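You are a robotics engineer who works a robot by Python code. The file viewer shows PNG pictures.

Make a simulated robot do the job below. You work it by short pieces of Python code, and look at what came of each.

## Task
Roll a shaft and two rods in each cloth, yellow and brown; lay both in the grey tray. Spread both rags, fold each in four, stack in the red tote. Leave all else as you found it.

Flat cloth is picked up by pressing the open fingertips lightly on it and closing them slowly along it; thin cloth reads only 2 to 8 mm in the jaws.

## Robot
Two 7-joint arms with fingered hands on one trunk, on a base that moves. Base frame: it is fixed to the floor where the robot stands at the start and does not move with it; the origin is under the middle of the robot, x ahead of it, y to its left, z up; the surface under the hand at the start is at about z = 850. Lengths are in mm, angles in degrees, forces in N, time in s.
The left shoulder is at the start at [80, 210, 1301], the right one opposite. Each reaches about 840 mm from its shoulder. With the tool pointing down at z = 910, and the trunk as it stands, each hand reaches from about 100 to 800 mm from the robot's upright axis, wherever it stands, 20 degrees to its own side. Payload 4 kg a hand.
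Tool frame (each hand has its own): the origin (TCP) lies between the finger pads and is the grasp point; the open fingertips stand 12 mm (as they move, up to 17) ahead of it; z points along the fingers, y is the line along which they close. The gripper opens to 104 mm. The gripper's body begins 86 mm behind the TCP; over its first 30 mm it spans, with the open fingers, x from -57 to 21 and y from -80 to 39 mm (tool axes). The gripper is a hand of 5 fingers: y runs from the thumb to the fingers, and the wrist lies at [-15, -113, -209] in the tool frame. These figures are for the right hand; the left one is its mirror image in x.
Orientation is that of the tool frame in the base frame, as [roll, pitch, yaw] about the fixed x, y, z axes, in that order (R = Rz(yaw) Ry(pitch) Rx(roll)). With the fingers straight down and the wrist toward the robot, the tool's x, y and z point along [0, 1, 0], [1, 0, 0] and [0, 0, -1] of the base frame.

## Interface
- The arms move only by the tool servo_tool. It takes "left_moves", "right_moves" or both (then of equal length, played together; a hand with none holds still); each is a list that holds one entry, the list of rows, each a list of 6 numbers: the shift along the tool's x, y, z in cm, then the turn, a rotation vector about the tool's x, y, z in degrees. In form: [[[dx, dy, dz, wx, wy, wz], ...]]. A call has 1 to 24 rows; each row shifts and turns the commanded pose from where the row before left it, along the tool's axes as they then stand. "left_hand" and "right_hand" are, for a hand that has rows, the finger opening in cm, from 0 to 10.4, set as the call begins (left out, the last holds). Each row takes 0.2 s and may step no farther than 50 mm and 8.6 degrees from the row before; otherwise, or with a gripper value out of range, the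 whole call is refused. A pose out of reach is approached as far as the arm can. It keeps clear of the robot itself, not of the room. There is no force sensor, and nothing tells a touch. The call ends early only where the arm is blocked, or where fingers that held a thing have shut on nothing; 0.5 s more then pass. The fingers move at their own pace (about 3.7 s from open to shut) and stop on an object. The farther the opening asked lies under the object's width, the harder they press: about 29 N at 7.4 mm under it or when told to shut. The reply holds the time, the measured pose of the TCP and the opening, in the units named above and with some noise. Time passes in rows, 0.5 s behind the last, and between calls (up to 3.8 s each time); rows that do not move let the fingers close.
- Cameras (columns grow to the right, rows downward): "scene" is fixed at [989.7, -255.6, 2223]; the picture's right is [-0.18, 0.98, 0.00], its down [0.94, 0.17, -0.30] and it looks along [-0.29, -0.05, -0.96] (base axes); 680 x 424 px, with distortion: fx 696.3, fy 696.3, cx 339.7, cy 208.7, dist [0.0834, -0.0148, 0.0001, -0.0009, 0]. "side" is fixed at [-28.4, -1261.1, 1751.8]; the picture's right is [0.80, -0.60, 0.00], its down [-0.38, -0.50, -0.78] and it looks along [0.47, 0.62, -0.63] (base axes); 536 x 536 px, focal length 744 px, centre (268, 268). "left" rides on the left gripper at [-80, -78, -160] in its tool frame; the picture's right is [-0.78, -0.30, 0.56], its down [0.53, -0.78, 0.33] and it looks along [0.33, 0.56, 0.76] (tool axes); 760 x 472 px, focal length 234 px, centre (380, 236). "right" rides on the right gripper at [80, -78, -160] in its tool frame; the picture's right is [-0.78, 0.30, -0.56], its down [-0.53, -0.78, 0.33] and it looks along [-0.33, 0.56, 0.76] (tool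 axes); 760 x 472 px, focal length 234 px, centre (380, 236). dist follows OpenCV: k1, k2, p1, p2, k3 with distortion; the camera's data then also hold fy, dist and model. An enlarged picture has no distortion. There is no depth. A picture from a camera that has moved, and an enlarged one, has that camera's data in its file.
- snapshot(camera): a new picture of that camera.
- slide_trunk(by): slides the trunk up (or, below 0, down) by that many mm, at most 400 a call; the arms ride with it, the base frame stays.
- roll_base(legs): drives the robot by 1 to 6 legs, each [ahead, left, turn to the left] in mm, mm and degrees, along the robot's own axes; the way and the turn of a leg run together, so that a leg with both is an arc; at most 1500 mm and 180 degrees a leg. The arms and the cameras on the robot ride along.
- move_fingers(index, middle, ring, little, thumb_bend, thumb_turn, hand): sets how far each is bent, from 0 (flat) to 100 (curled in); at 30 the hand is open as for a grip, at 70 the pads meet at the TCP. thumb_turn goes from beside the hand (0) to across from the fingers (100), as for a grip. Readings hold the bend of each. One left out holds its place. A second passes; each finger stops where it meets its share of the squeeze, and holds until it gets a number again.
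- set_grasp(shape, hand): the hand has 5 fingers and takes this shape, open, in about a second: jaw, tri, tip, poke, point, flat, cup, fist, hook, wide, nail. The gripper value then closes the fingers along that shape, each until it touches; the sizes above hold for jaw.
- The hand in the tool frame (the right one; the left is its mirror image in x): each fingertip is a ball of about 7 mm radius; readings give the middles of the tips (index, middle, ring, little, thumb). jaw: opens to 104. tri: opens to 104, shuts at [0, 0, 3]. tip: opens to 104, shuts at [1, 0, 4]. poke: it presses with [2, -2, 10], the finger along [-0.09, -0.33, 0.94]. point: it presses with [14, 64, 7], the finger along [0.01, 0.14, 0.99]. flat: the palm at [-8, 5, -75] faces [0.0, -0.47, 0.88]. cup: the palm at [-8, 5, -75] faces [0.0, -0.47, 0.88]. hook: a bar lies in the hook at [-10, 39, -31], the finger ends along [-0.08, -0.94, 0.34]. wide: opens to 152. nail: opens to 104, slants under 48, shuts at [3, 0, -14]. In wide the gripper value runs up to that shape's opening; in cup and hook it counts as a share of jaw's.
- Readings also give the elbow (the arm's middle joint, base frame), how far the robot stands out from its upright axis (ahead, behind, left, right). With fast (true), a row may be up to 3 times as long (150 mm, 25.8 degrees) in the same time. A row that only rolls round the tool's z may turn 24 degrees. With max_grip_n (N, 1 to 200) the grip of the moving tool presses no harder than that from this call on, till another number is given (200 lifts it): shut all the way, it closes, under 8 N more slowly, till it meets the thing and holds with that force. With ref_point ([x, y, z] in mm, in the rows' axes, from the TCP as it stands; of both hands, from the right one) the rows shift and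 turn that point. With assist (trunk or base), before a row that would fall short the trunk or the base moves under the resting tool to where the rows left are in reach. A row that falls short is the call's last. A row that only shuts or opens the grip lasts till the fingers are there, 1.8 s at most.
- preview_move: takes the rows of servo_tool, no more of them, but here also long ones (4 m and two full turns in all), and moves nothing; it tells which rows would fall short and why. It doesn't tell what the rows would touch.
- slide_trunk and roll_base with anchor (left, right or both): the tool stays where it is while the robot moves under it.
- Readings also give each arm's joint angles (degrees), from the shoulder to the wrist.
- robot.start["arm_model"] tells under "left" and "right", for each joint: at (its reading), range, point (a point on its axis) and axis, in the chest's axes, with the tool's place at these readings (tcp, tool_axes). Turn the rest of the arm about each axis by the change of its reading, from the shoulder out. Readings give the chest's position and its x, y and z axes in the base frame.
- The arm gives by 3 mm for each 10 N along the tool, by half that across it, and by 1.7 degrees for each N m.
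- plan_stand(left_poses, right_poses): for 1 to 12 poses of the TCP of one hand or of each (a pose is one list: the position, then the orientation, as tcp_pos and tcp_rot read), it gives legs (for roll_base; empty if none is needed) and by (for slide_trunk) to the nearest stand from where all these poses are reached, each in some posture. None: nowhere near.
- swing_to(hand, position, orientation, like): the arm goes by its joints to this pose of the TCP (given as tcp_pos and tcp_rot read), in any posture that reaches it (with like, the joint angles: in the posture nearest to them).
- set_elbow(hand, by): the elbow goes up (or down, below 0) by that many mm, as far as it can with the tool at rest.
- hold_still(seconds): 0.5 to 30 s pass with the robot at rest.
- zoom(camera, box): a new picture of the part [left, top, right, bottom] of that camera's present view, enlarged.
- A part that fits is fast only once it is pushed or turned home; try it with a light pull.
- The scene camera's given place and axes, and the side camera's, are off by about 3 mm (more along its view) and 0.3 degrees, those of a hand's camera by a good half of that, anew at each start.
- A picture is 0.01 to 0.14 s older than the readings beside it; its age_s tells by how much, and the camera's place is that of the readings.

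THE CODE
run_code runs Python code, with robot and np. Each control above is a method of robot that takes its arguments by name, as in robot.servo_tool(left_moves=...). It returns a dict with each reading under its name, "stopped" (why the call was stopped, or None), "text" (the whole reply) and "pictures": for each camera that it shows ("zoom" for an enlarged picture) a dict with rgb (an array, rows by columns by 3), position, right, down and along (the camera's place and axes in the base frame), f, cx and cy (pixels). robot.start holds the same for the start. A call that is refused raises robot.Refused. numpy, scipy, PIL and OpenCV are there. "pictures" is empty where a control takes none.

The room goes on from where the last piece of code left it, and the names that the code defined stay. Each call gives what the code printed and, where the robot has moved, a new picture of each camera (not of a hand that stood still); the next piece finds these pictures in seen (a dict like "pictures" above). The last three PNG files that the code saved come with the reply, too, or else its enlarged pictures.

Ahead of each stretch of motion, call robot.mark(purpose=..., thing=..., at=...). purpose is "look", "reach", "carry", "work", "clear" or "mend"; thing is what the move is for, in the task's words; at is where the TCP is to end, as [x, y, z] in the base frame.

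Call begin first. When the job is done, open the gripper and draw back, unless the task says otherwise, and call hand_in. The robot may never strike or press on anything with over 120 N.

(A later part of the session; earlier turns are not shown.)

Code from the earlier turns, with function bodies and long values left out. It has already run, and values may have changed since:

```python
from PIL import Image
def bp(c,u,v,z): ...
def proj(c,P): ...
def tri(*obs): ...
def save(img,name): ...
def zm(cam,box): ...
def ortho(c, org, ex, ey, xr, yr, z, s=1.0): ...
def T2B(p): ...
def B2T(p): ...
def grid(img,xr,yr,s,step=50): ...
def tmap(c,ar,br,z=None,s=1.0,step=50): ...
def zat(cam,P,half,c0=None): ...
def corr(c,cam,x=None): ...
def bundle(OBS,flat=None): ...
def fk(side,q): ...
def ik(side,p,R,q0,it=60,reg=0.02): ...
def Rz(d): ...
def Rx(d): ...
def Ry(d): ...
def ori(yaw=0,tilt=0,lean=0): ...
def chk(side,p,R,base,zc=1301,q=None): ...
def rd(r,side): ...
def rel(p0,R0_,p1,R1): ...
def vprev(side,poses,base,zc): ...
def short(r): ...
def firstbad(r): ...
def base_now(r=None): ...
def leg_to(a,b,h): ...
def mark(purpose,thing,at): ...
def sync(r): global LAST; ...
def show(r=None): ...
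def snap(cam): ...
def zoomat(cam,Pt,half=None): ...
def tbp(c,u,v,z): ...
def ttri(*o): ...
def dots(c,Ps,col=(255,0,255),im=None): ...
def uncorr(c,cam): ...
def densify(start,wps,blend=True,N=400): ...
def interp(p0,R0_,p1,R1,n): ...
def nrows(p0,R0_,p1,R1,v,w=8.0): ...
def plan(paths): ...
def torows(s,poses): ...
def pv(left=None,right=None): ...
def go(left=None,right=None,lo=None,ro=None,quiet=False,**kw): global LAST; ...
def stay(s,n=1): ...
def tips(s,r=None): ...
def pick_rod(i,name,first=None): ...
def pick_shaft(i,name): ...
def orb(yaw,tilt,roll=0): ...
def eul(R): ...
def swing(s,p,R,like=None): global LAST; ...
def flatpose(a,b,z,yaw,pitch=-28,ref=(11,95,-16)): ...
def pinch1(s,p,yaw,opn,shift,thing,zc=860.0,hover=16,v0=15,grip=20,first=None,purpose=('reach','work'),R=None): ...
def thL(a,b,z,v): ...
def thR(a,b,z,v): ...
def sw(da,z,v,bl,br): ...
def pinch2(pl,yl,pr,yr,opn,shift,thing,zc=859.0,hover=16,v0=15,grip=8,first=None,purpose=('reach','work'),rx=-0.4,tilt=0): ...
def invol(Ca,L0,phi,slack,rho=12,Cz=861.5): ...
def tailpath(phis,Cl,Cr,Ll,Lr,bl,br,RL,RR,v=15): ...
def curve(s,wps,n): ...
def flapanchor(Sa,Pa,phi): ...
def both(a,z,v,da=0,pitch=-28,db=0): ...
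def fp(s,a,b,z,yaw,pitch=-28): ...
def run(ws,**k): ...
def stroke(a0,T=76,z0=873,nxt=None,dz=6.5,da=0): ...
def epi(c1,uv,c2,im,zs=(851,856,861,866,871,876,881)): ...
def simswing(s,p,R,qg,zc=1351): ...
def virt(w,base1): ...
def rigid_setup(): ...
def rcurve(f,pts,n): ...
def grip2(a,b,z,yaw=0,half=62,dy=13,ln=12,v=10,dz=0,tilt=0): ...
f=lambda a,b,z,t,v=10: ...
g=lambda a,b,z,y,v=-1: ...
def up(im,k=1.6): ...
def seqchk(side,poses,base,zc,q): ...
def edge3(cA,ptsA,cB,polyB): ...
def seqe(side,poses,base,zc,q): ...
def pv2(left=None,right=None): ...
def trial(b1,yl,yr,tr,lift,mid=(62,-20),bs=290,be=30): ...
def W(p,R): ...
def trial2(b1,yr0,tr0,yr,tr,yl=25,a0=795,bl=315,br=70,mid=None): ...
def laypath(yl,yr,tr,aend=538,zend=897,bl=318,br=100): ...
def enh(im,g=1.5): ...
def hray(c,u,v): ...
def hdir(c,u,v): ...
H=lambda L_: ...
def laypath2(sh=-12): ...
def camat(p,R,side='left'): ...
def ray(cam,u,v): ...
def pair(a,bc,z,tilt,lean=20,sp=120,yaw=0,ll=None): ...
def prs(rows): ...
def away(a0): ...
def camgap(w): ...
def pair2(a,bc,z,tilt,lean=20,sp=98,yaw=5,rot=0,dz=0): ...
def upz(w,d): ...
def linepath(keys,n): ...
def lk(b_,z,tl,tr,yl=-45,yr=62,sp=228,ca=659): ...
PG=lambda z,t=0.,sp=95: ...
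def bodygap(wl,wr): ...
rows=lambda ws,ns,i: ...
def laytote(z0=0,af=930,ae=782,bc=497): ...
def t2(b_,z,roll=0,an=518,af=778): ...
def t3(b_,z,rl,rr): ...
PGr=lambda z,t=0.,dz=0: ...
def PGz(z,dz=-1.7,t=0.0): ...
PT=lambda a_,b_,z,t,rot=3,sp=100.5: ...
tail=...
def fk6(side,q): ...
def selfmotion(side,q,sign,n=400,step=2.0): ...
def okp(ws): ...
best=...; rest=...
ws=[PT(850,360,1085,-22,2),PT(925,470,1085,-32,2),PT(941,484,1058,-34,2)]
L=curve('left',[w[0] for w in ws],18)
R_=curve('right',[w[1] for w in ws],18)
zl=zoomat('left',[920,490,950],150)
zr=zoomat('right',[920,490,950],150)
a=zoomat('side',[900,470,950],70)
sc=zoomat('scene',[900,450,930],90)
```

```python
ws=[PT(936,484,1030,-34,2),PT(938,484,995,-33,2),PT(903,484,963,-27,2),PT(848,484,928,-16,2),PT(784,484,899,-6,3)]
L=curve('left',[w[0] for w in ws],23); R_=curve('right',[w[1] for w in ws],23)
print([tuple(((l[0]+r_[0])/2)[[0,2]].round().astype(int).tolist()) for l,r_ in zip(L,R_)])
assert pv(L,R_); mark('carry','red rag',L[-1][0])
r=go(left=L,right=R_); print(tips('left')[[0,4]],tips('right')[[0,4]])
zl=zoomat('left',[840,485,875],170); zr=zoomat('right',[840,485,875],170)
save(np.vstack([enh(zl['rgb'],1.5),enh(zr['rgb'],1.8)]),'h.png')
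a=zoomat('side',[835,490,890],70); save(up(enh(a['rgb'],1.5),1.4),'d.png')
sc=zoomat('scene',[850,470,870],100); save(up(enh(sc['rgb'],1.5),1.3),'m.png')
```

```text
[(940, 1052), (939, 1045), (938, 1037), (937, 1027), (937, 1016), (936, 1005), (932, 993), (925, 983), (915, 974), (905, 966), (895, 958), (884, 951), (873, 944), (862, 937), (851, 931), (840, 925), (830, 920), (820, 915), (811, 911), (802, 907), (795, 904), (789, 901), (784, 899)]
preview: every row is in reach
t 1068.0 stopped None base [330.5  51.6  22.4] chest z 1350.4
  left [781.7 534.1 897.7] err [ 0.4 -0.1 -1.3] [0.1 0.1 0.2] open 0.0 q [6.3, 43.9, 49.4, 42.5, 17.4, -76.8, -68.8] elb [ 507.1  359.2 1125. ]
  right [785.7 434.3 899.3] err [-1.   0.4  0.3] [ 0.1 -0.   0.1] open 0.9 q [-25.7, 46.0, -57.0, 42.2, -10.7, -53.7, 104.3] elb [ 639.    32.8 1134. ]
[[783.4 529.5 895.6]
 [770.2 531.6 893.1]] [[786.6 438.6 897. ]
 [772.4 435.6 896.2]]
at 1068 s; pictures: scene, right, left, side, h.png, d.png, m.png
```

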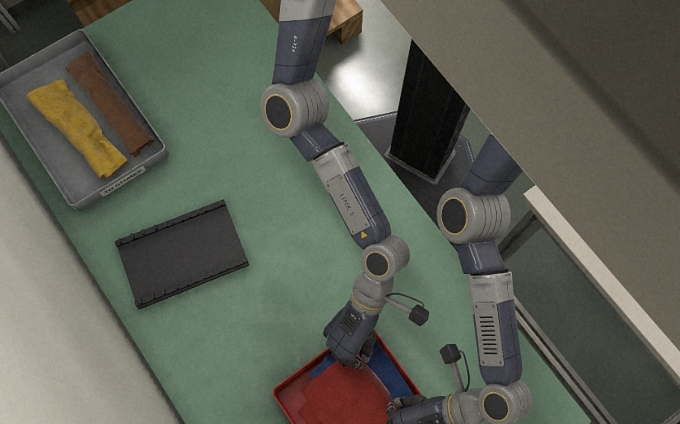

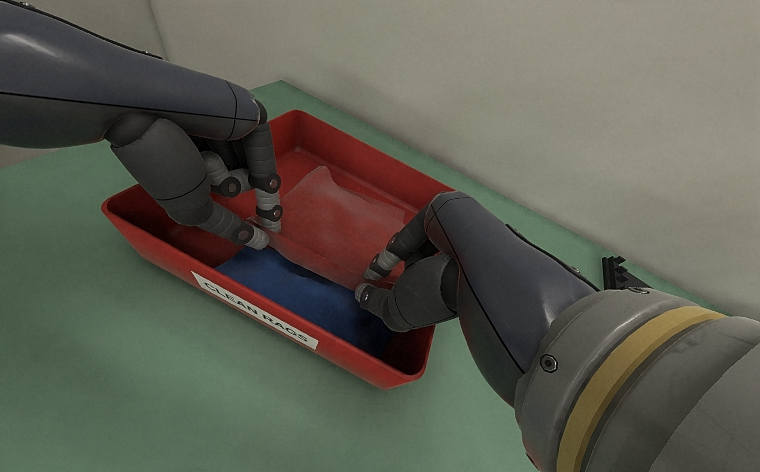

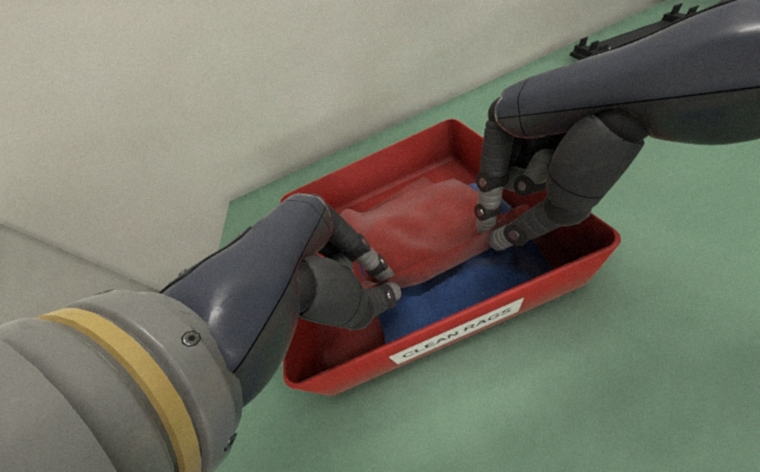

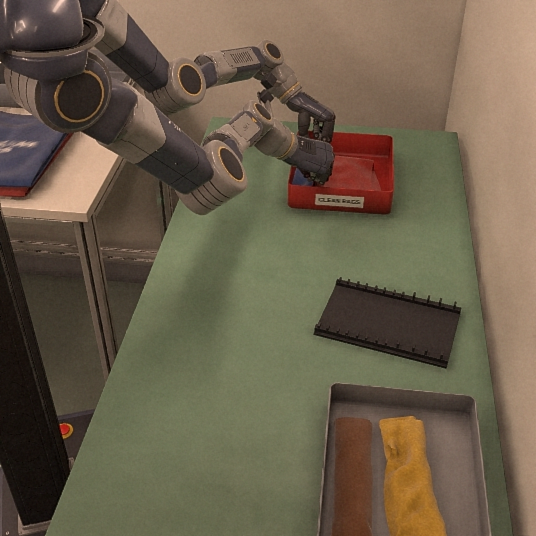

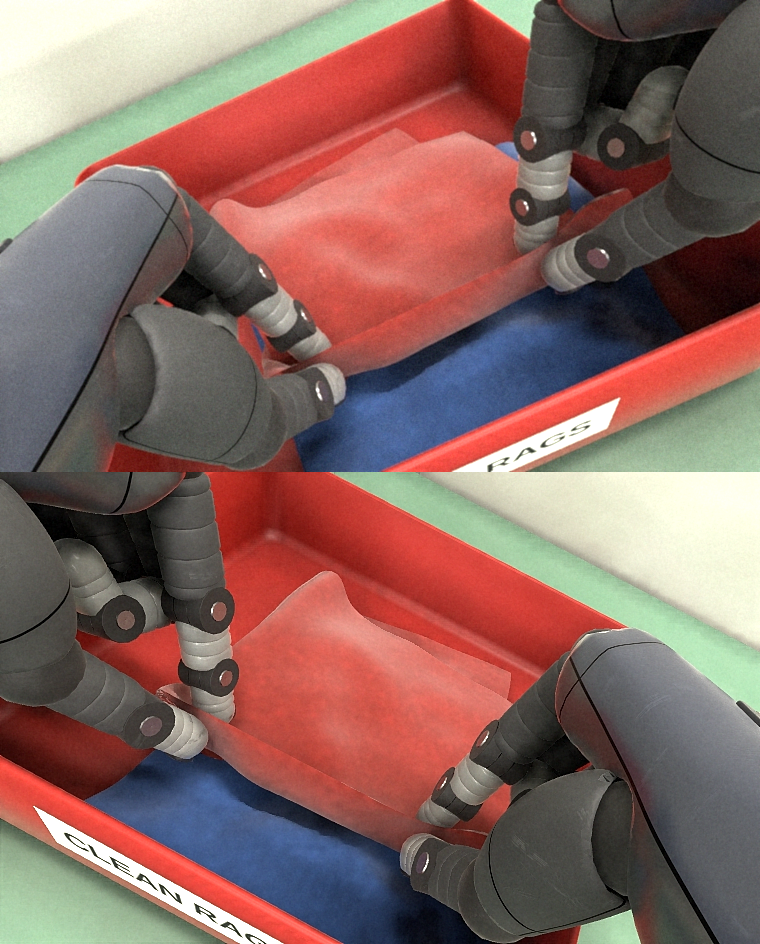

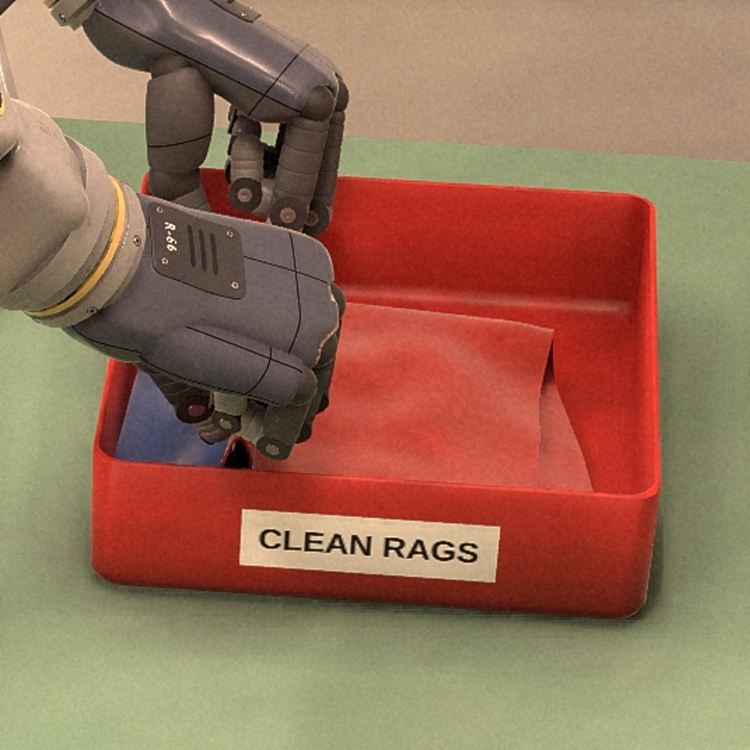

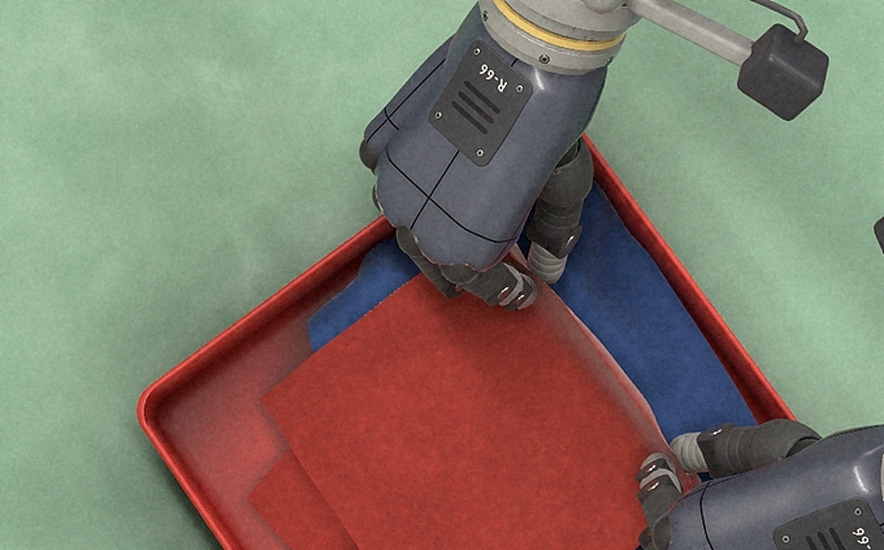

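```python
z1=zoomat('scene',(835,490,870),55)
z2=zoomat('side',(835,490,870),55)
save(z1['rgb'],'a.png'); save(z2['rgb'],'b.png')
l=snap('left'); r_=snap('right')
save(np.vstack([l['rgb'],r_['rgb']]),'c.png')
print(z1['rgb'].shape,z2['rgb'].shape)
```

```text
(423, 680, 3) (536, 536, 3)
at 1068 s; pictures: a.png, b.png, c.png
```

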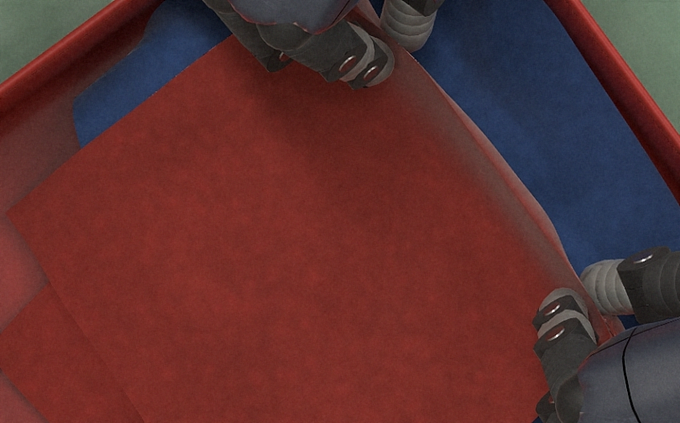

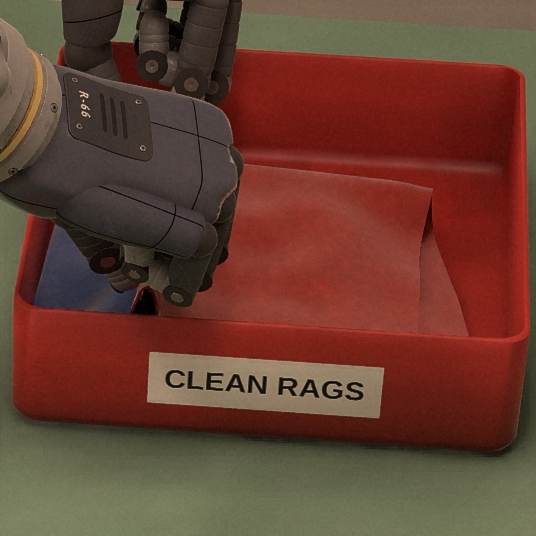

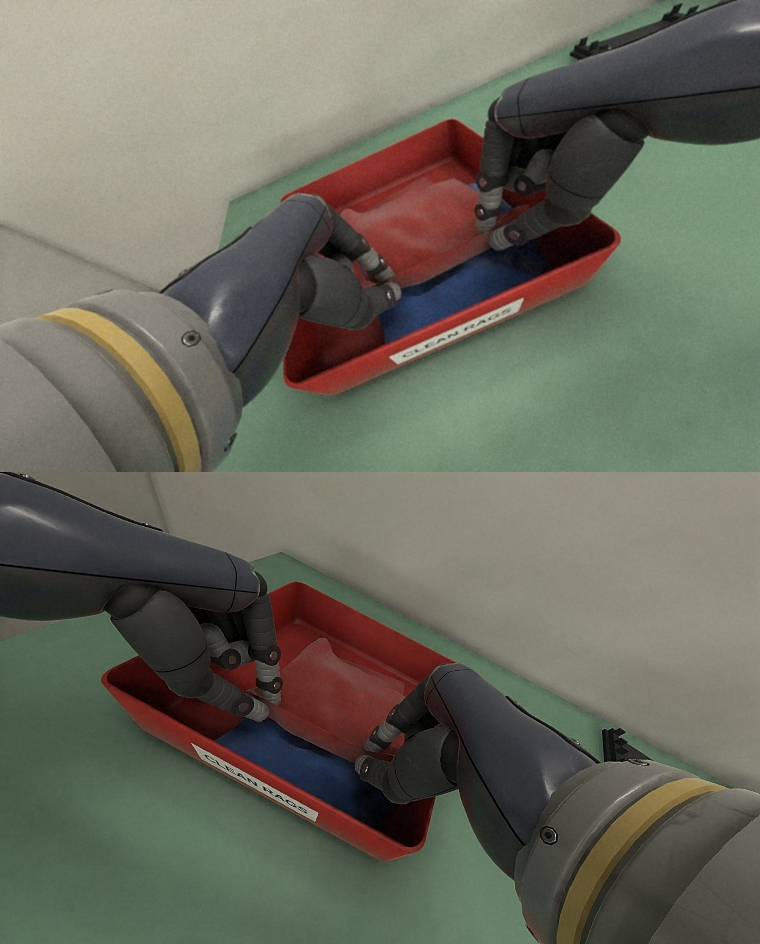

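```python
z1=zoomat('scene',(835,490,870),95)
m=tmap(z1,(690,980),(360,650),z=860,s=3.0,step=20)
save(m,'a.png')
zl=zoomat('left',(770,490,865),110); zr=zoomat('right',(770,490,865),110)
save(np.vstack([enh(zl['rgb']),enh(zr['rgb'])]),'b.png')
z2=zoomat('side',(780,490,870),45)
save(up(enh(z2['rgb']),2),'c.png')
```

```text
at 1068 s; pictures: a.png, b.png, c.png
```

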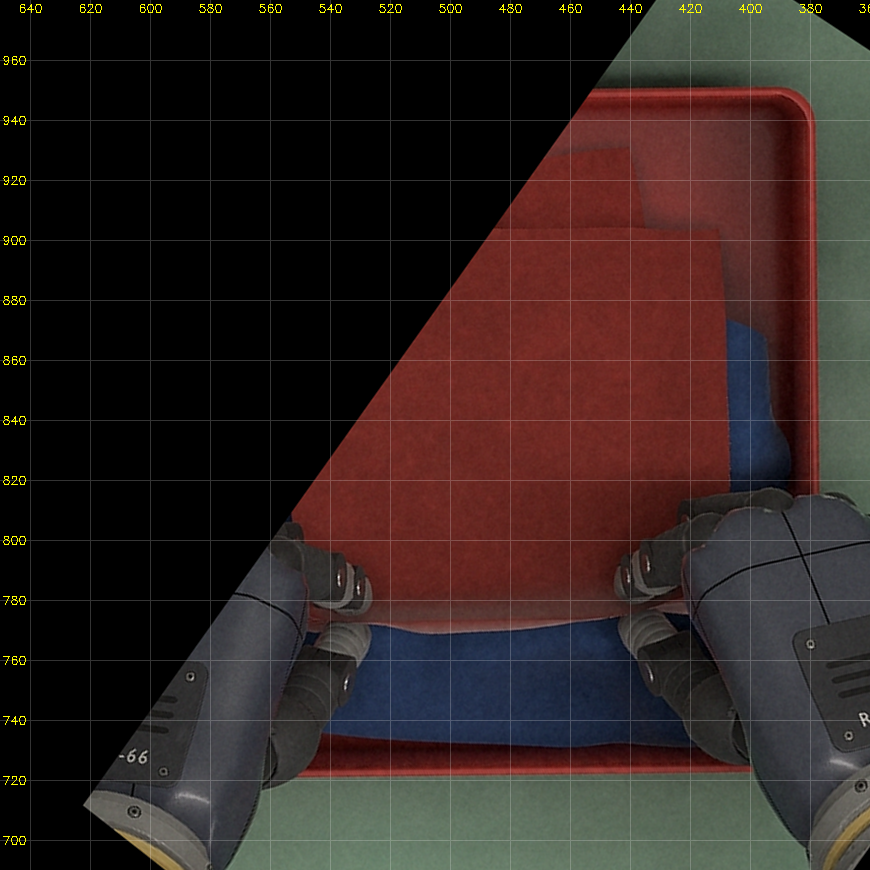

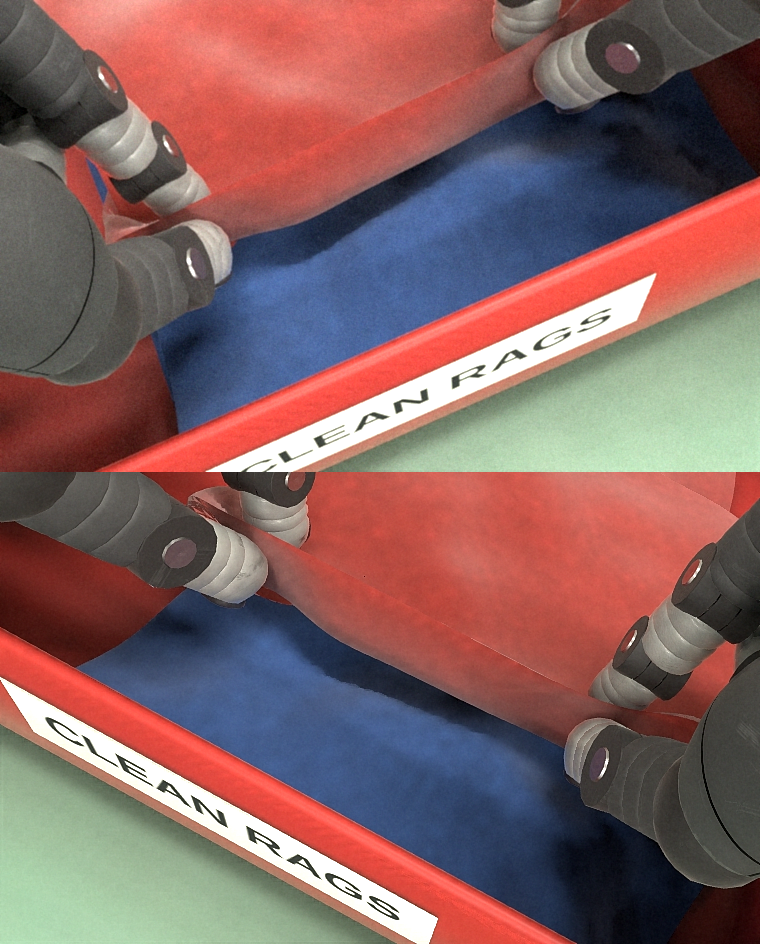

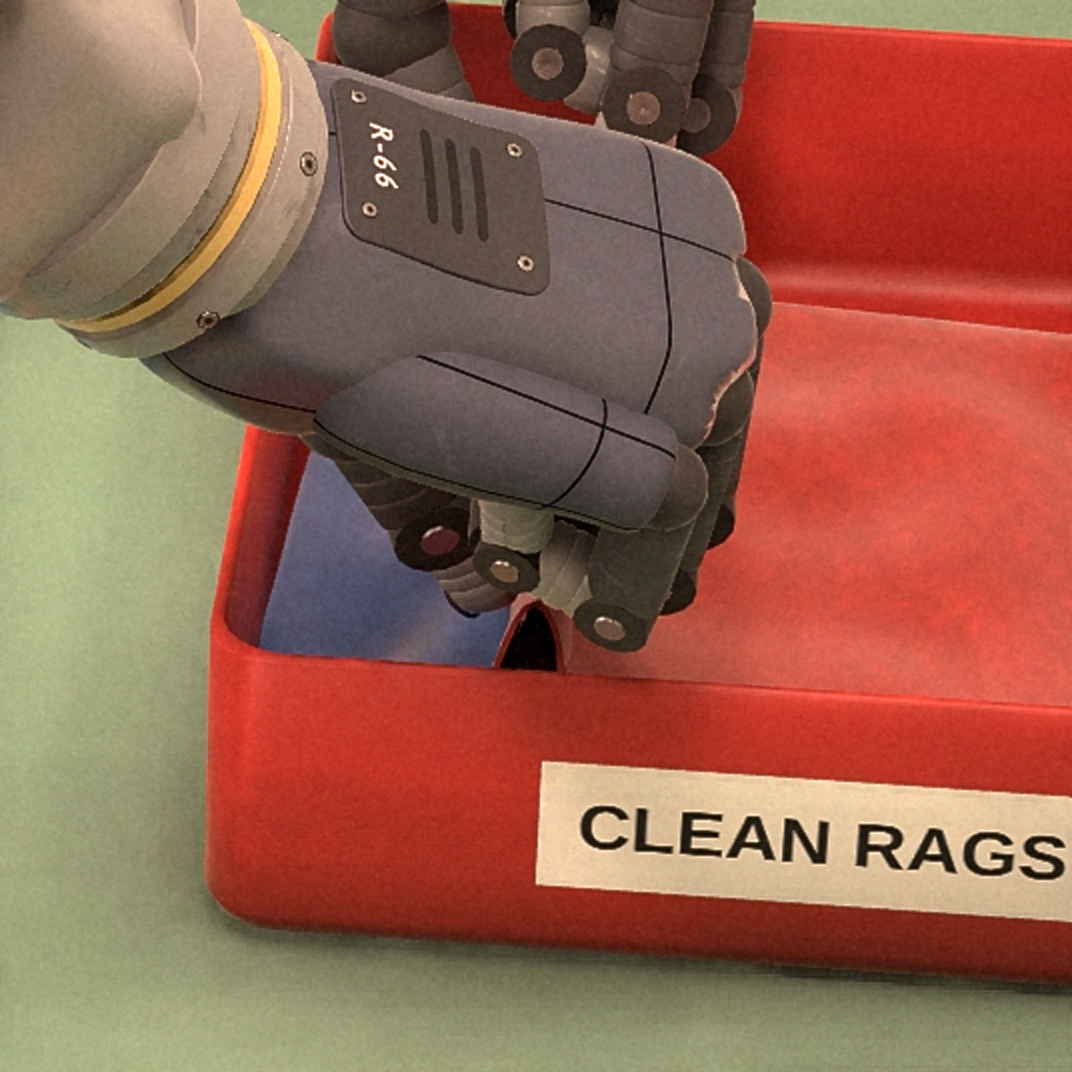

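```python
print('scene',B2T(z1['position']),'side',B2T(z2['position']))
for uv in [(305,455),(262,645),(283,550)]:
    for z in (855,865,875,885,895):
        print(uv,z,np.round(tbp(z2,uv[0]/2,uv[1]/2,z)))
for uv in [(250,430),(215,620),(530,605),(500,665),(563,670)]:
    print(uv,[np.round(tbp(z2,uv[0]/2,uv[1]/2,z)) for z in (890,907)])
```

```text
scene [ 887.   507.4 2224.4] side [ 859.3 -925.5 1752.4]
(305, 455) 855 [732. 537. 855.]
(305, 455) 865 [734. 521. 865.]
(305, 455) 875 [735. 505. 875.]
(305, 455) 885 [737. 488. 885.]
(305, 455) 895 [738. 472. 895.]
(262, 645) 855 [731. 469. 855.]
(262, 645) 865 [733. 454. 865.]
(262, 645) 875 [734. 438. 875.]
(262, 645) 885 [735. 423. 885.]
(262, 645) 895 [737. 407. 895.]
(283, 550) 855 [732. 503. 855.]
(283, 550) 865 [733. 487. 865.]
(283, 550) 875 [734. 471. 875.]
(283, 550) 885 [736. 455. 885.]
(283, 550) 895 [737. 439. 895.]
(250, 430) [array([726., 488., 890.]), array([729., 460., 907.])]
(215, 620) [array([727., 422., 890.]), array([730., 395., 907.])]
(530, 605) [array([783., 434., 890.]), array([784., 408., 907.])]
(500, 665) [array([779., 414., 890.]), array([781., 387., 907.])]
(563, 670) [array([790., 414., 890.]), array([792., 387., 907.])]
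at 1068 s; pictures: none, as the robot has not moved
```

```python
edge3(zl,[(157,335),(165,365),(172,395),(177,425)],zr,[(195,110),(180,120),(150,145),(120,170),(78,193),(60,200)])
print()
edge3(zl,[(688,80),(705,110),(730,145),(757,178)],zr,[(745,300),(720,380),(700,412),(672,450),(655,470)])
zl2=zoomat('left',(770,420,865),60); zr2=zoomat('right',(770,545,865),60)
save(np.vstack([enh(zl2['rgb']),enh(zr2['rgb'])]),'b.png')
zl3=zoomat('left',(870,480,865),70); zr3=zoomat('right',(870,500,865),70)
save(np.vstack([enh(zl3['rgb']),enh(zr3['rgb'])]),'c.png')
```

```text
(157, 335) [771.3 553.7 860.6] [0. 0.] [175. 124.]
(165, 365) [763.2 554.1 860.4] [0. 0.] [150. 145.]
(172, 395) [755.6 554.8 859.6] [0. 0.] [125. 166.]
(177, 425) [747.9 555.5 861.3] [0. 0.] [ 96. 183.]

(688, 80) [782.3 392.6 851.1] [0. 0.] [710. 395.]
(705, 110) [773.  394.6 849.9] [0. 0.] [691. 425.]
(730, 145) [760.3 398.5 853.4] [0. 0.] [664. 459.]
(757, 178) [752.4 400.6 856.3] [3.1 3.1] [655. 470.]
at 1068 s; pictures: b.png, c.png
```

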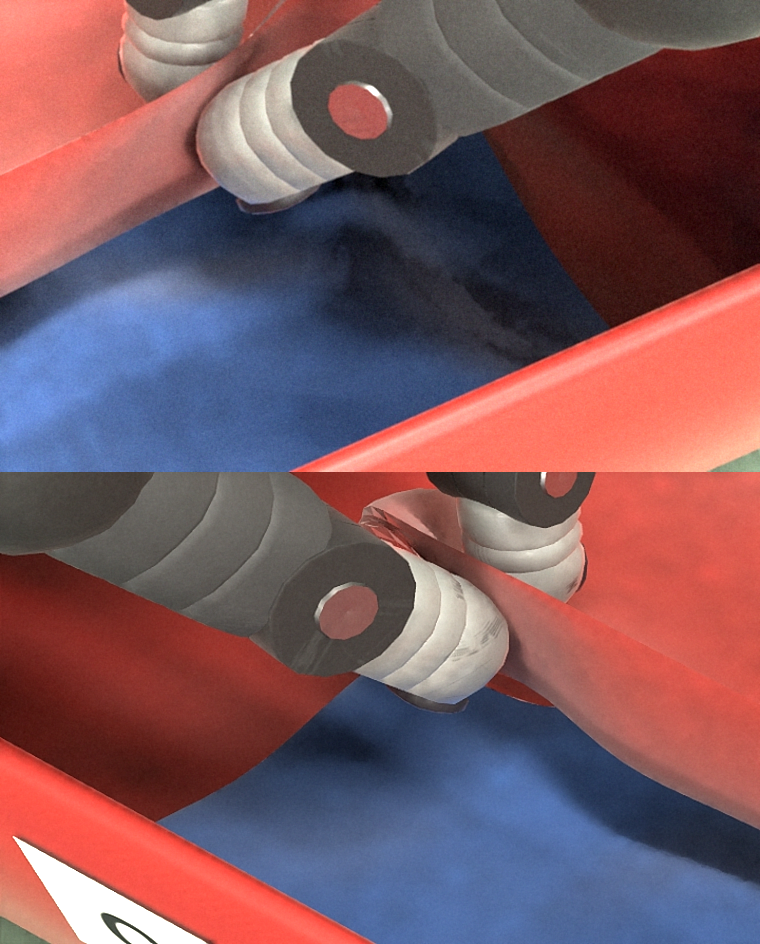

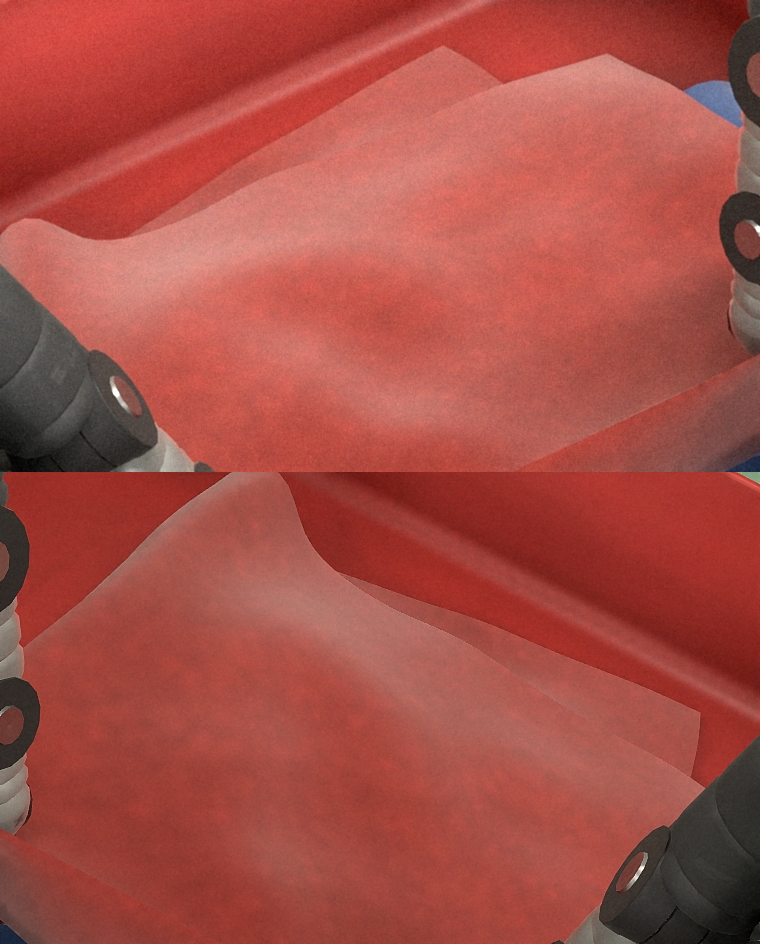

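```python
ws=[PT(783,484,893,-4),PT(782,484,894,-3),pair2(785,484,917,-4,lean=21,sp=100,rot=3),pair2(772,488,975,-10,lean=19,sp=135,rot=5)]
ns=[2,3,2,4]
ok=pv(left=rows(ws,ns,0),right=rows(ws,ns,1))
if ok:
    mark('clear','red rag in the red tote',ws[-1][1][0])
    r=go(left=rows(ws,ns,0),right=rows(ws,ns,1),lo=24,ro=24)
```

```text
preview: every row is in reach
t 1070.6 stopped None base [330.5  51.6  22.4] chest z 1350.7
  left [765.8 554.7 973.8] err [-0.3 -0.5 -1.2] [ 0.  -0.  -0.2] open 26.1 q [4.1, 43.1, 49.5, 59.4, 20.2, -87.1, -64.3] elb [ 508.4  350.7 1123. ]
  right [777.3 420.7 975.5] err [-0.6 -0.1  0.5] [-0.  -0.  -0.1] open 25.5 q [-19.3, 45.9, -59.1, 60.6, -10.4, -67.6, 95.6] elb [ 653.6   14.9 1135. ]
at 1071 s; pictures: scene, right, left, side
```

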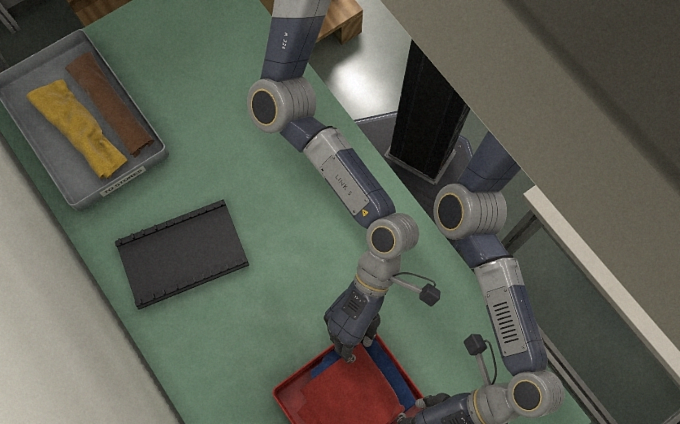

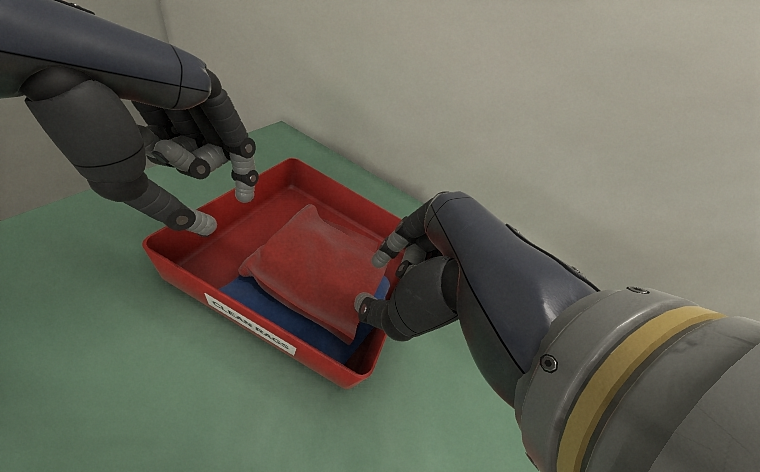

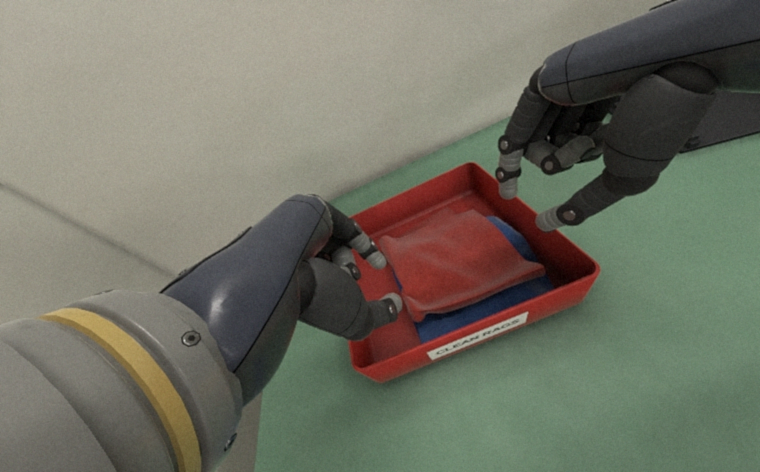

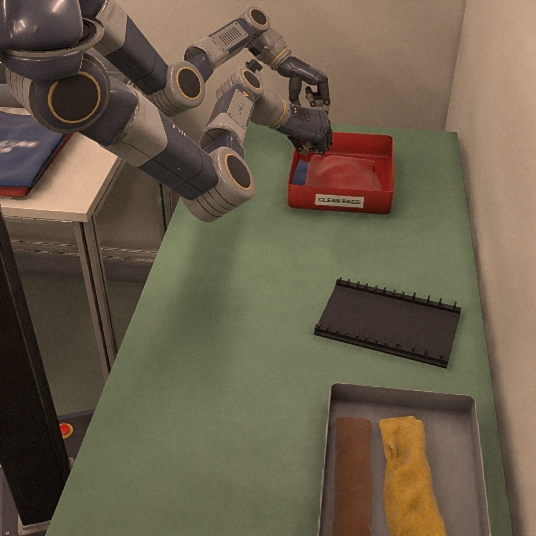

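```python
z1=zoomat('scene',(835,490,870),95)
m=tmap(z1,(690,980),(360,650),z=865,s=3.0,step=20)
save(m,'a.png')
zl=zoomat('left',(825,480,865),110); zr=zoomat('right',(825,490,865),110)
save(np.vstack([enh(zl['rgb']),enh(zr['rgb'])]),'b.png')
z2=zoomat('side',(835,490,875),58)
save(up(enh(z2['rgb']),2),'c.png')
```

```text
at 1071 s; pictures: a.png, b.png, c.png
```

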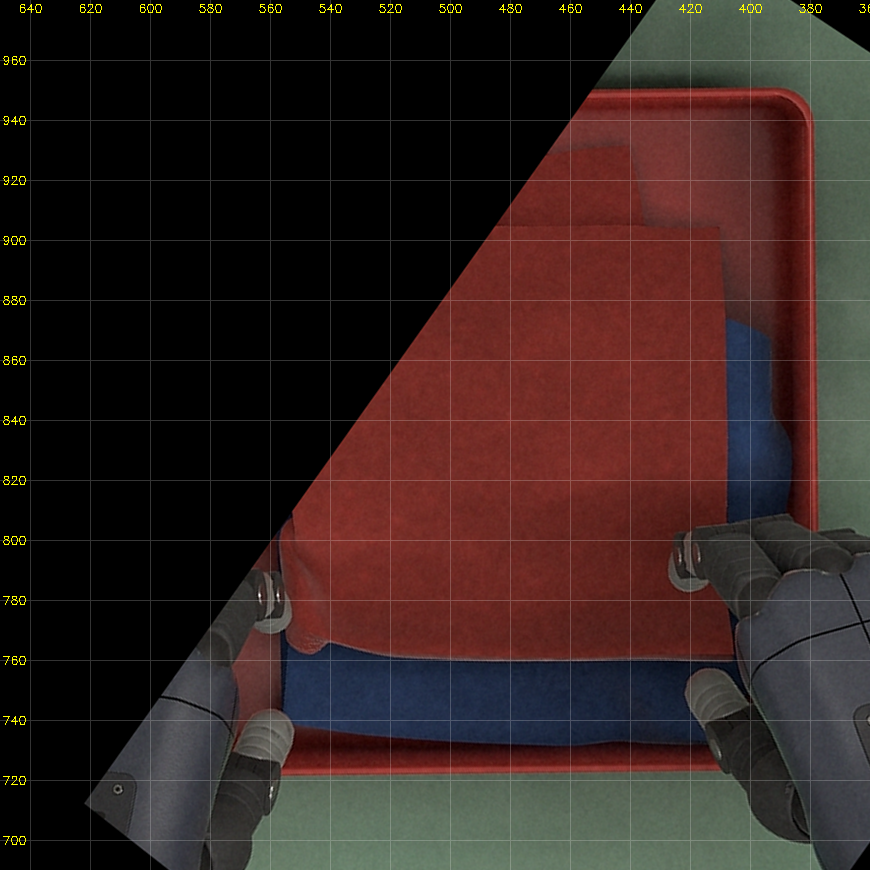

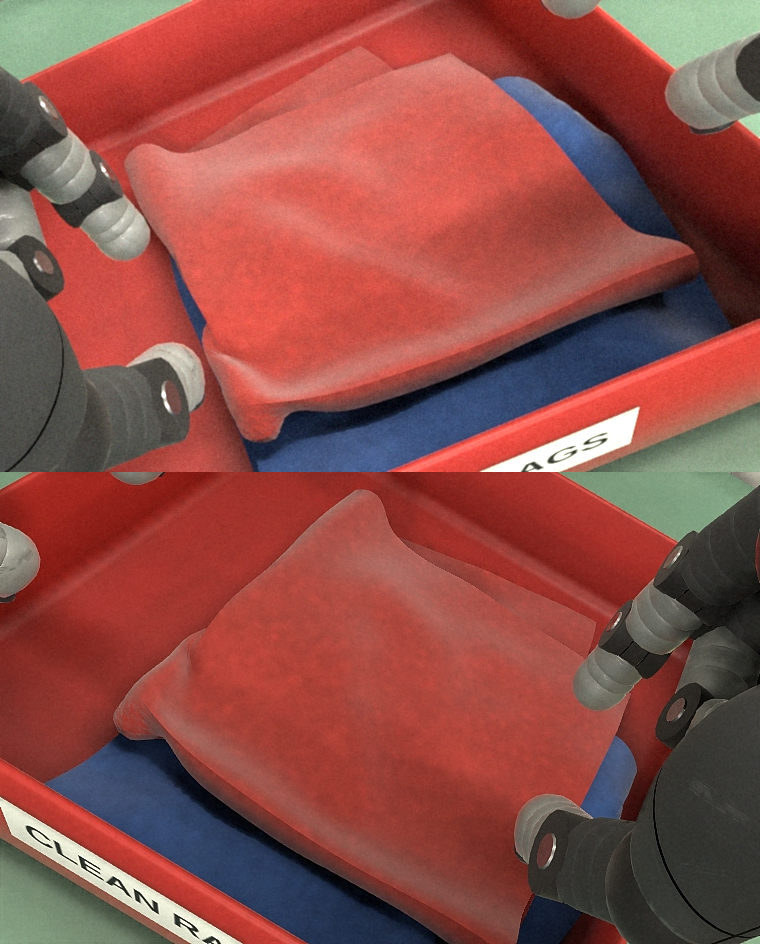

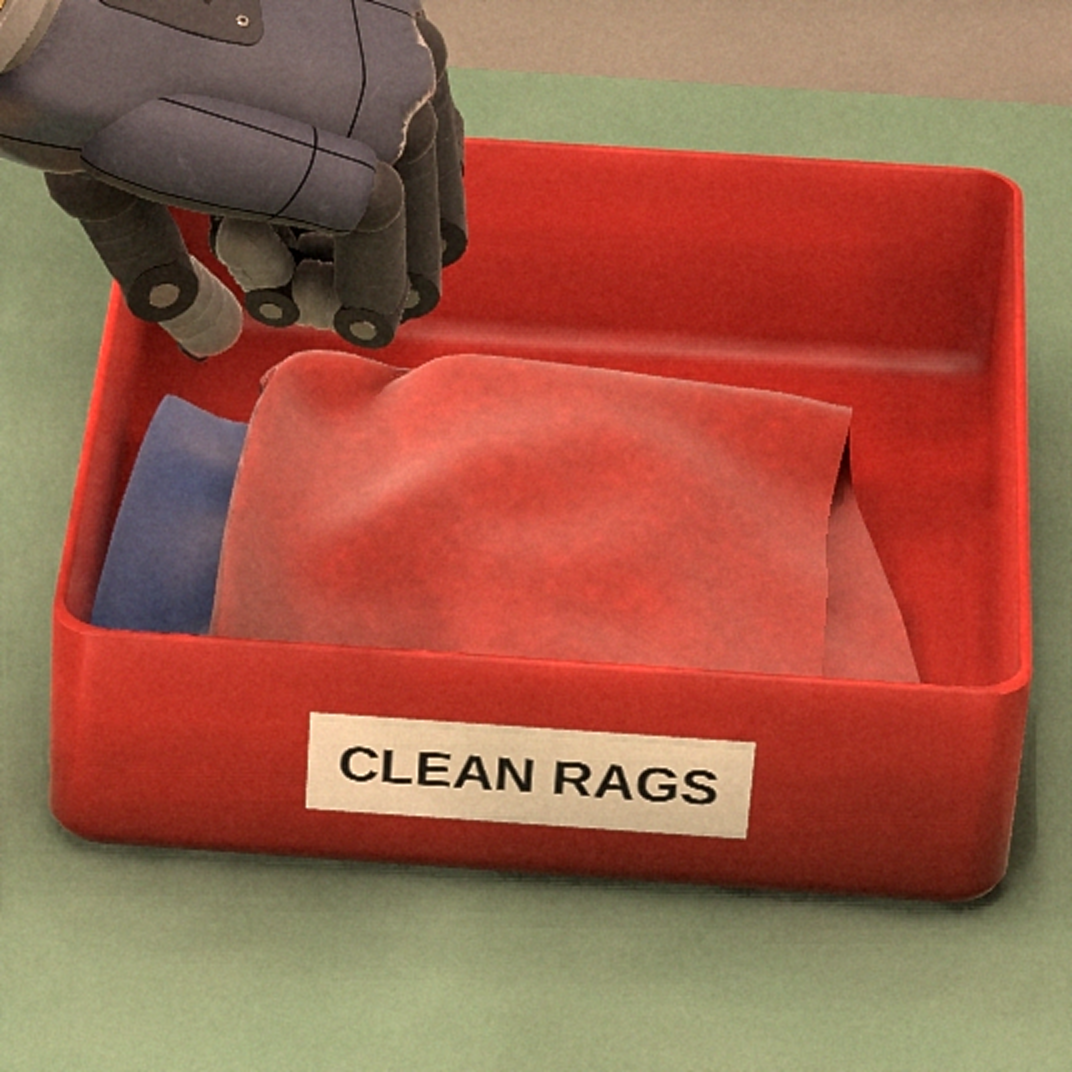

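```python
def sp(a_,b_,z=865): return proj(z1,T2B((a_,b_,z)))
print('red far-right top',ttri((zl,450,54),(z1,*sp(904,410))))
print('red far-right low',ttri((zl,360,47),(z1,*sp(931,441)),(zr,596,151)))
print('red near-right',ttri((zl,697,255),(z1,*sp(760,405))))
print('red near-left',ttri((zl,262,438),(zr,118,248),(z1,*sp(763,548))))
print('red far-left',ttri((zl,135,150),(zr,365,18),(z2,851/2,408/2)))
print('right edge red')
edge3(zl,[(495,80),(530,115),(570,160),(610,210),(640,232)],z1,[sp(904,410),sp(874,408),sp(820,407.5),sp(760,405)])
print('near edge red')
edge3(zl,[(330,400),(420,365),(520,325),(600,290)],z1,[sp(765,540),sp(762,520),sp(760,480),sp(760,405)])
print('far edge red')
edge3(zl,[(270,122),(330,95),(400,70)],z1,[sp(904,540),sp(904,480),sp(904,410)])
print('blue right')
edge3(zl,[(520,77),(560,100),(600,130),(630,160),(650,200),(720,310)],z1,[sp(873,405),sp(867,393),sp(845,393),sp(832,386),sp(810,387),sp(782,392),sp(752,400)])
print('blue near-left', ttri((z2,168/2,394/2),(z1,*sp(738,555))))
```

```text
red far-right top (array([904.2, 409.3, 855.3]), array([0.1, 0.1]))
red far-right low (array([931.5, 439.7, 854.6]), array([0.4, 0.8, 0.9]))
red near-right (array([762.3, 406.9, 887.1]), array([0.4, 0.4]))
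red near-left (array([764.2, 547.7, 879.8]), array([0.2, 0.2, 0.2]))
red far-left (array([908. , 555.8, 876.7]), array([0.5, 0.6, 0.6]))
right edge red
(495, 80) [869.8 408.1 867.9] [0.1 0.1] [196. 258.]
(530, 115) [845.1 408.2 870.5] [0.1 0.1] [234. 230.]
(570, 160) [820.9 407.8 868.9] [0.1 0.1] [271. 203.]
(610, 210) [800.1 406.5 862.5] [0. 0.] [301. 179.]
(640, 232) [785.8 406.2 867.6] [0. 0.] [323. 162.]
near edge red
(330, 400) [764.4 523.2 885.7] [0.1 0.1] [488. 320.]
(420, 365) [762.9 494.1 888.1] [0.1 0.1] [458. 271.]
(520, 325) [762.2 462.8 889.2] [0.1 0.1] [423. 221.]
(600, 290) [762.4 437.7 890.4] [0.1 0.1] [395. 181.]
far edge red
(270, 122) [904.1 495.1 862.1] [0.1 0.1] [238. 438.]
(330, 95) [904.1 465.8 862.4] [0.1 0.1] [205. 390.]
(400, 70) [904.1 432.8 858.9] [0.1 0.1] [170. 337.]
blue right
(520, 77) [869.5 397.7 863.9] [0.2 0.2] [185. 242.]
(560, 100) [850.  392.9 865.1] [0. 0.] [210. 213.]
(600, 130) [834.5 386.8 858.7] [0.1 0.1] [228. 187.]
(630, 160) [818.1 386.  857.7] [0.1 0.1] [252. 168.]
(650, 200) [805.9 386.  847.3] [0. 0.] [270. 157.]
(720, 310) [758.7 396.9 851.8] [0.1 0.1] [353. 121.]
blue near-left (array([739.4, 554.9, 868.4]), array([1., 1.]))
at 1071 s; pictures: none, as the robot has not moved
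```

```python
zl4=zoomat('left',(840,555,860),60); zl5=zoomat('left',(860,400,860),55)
save(np.vstack([enh(zl4['rgb']),enh(zl5['rgb'])]),'a.png')
zr4=zoomat('right',(850,400,860),60); zr5=zoomat('right',(780,555,860),55)
save(np.vstack([enh(zr4['rgb']),enh(zr5['rgb'])]),'b.png')
z1b=zoomat('scene',(860,410,860),57)
save(tmap(z1b,(780,950),(370,480),z=860,s=5.0,step=20),'c.png')
import os,glob,time
print(sorted([(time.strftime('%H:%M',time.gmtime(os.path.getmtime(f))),f) for f in glob.glob('*.png')])[-15:])
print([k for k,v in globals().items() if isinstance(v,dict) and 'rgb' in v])
```

```text
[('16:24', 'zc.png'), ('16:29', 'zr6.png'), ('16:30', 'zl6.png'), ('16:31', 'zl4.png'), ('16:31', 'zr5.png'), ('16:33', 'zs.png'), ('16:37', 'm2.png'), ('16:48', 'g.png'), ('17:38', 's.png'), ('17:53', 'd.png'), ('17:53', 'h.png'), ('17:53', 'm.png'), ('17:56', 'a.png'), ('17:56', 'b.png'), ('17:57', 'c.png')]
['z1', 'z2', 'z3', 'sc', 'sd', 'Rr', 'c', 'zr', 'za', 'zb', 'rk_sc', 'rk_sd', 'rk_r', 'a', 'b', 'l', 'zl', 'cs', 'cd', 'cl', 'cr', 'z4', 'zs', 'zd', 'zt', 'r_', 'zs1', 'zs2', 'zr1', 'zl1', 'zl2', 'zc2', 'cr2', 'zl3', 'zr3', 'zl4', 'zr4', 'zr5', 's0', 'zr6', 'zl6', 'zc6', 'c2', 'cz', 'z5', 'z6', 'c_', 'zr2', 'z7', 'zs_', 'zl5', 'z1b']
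at 1071 s; pictures: a.png, b.png, c.png
```

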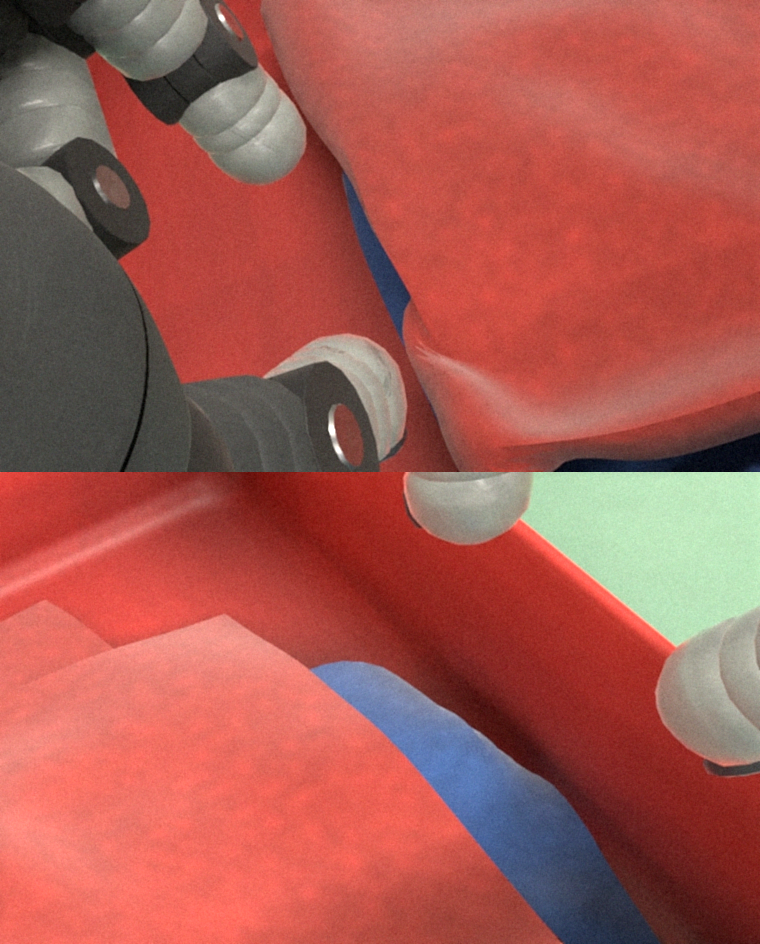

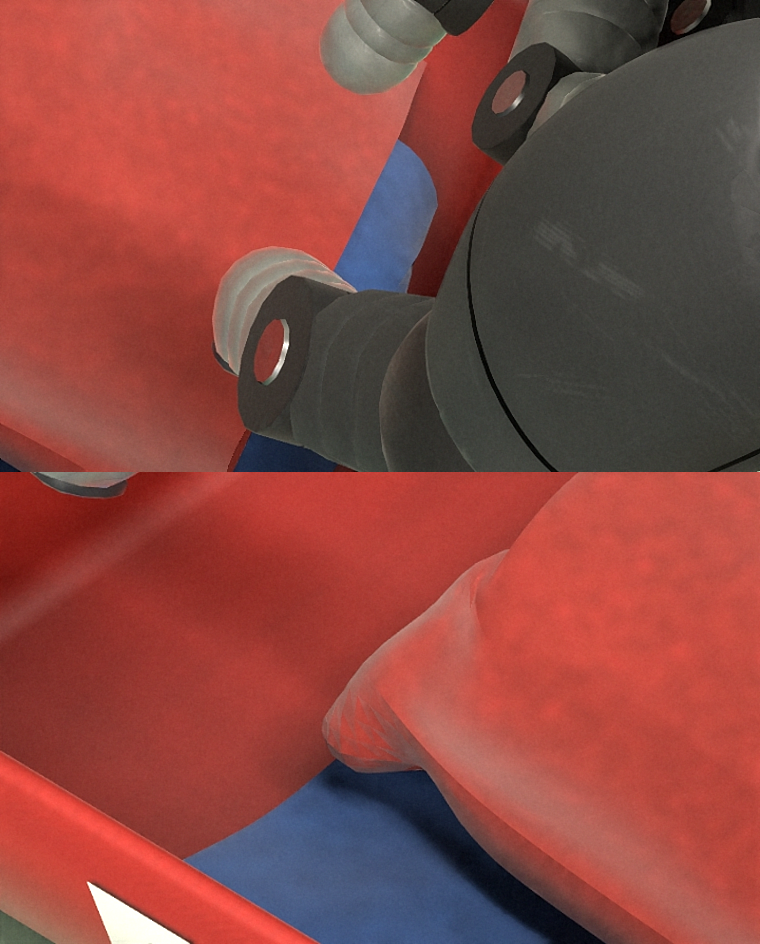

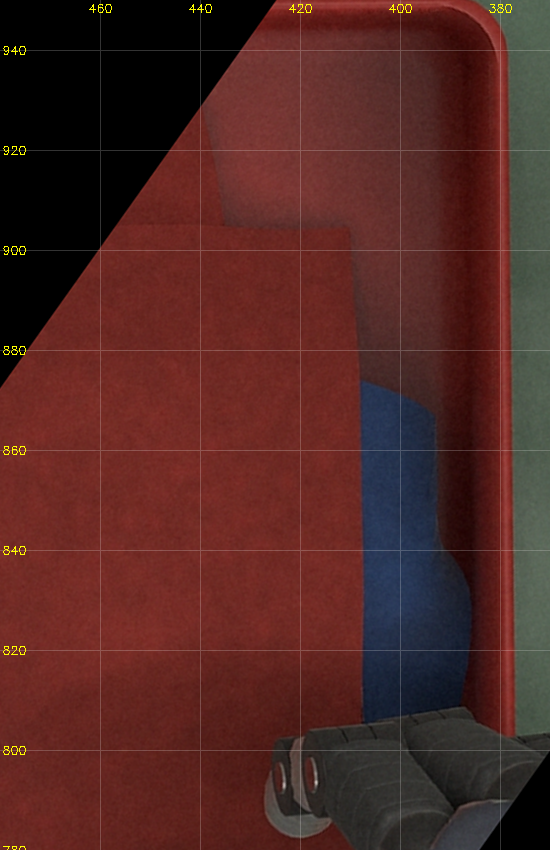

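```python
names=[k for k,v in globals().items() if isinstance(v,dict) and 'rgb' in v]
from PIL import ImageDraw
th=[]
for k in names:
    im=Image.fromarray(np.clip(globals()[k]['rgb'],0,255).astype(np.uint8)).resize((200,140)); ImageDraw.Draw(im).text((3,3),k,fill=(255,255,0)); th.append(np.array(im))
while len(th)%7: th.append(np.zeros_like(th[0]))
save(np.vstack([np.hstack(th[i:i+7]) for i in range(0,len(th),7)]),'a.png')
```

```text
at 1071 s; pictures: a.png
```

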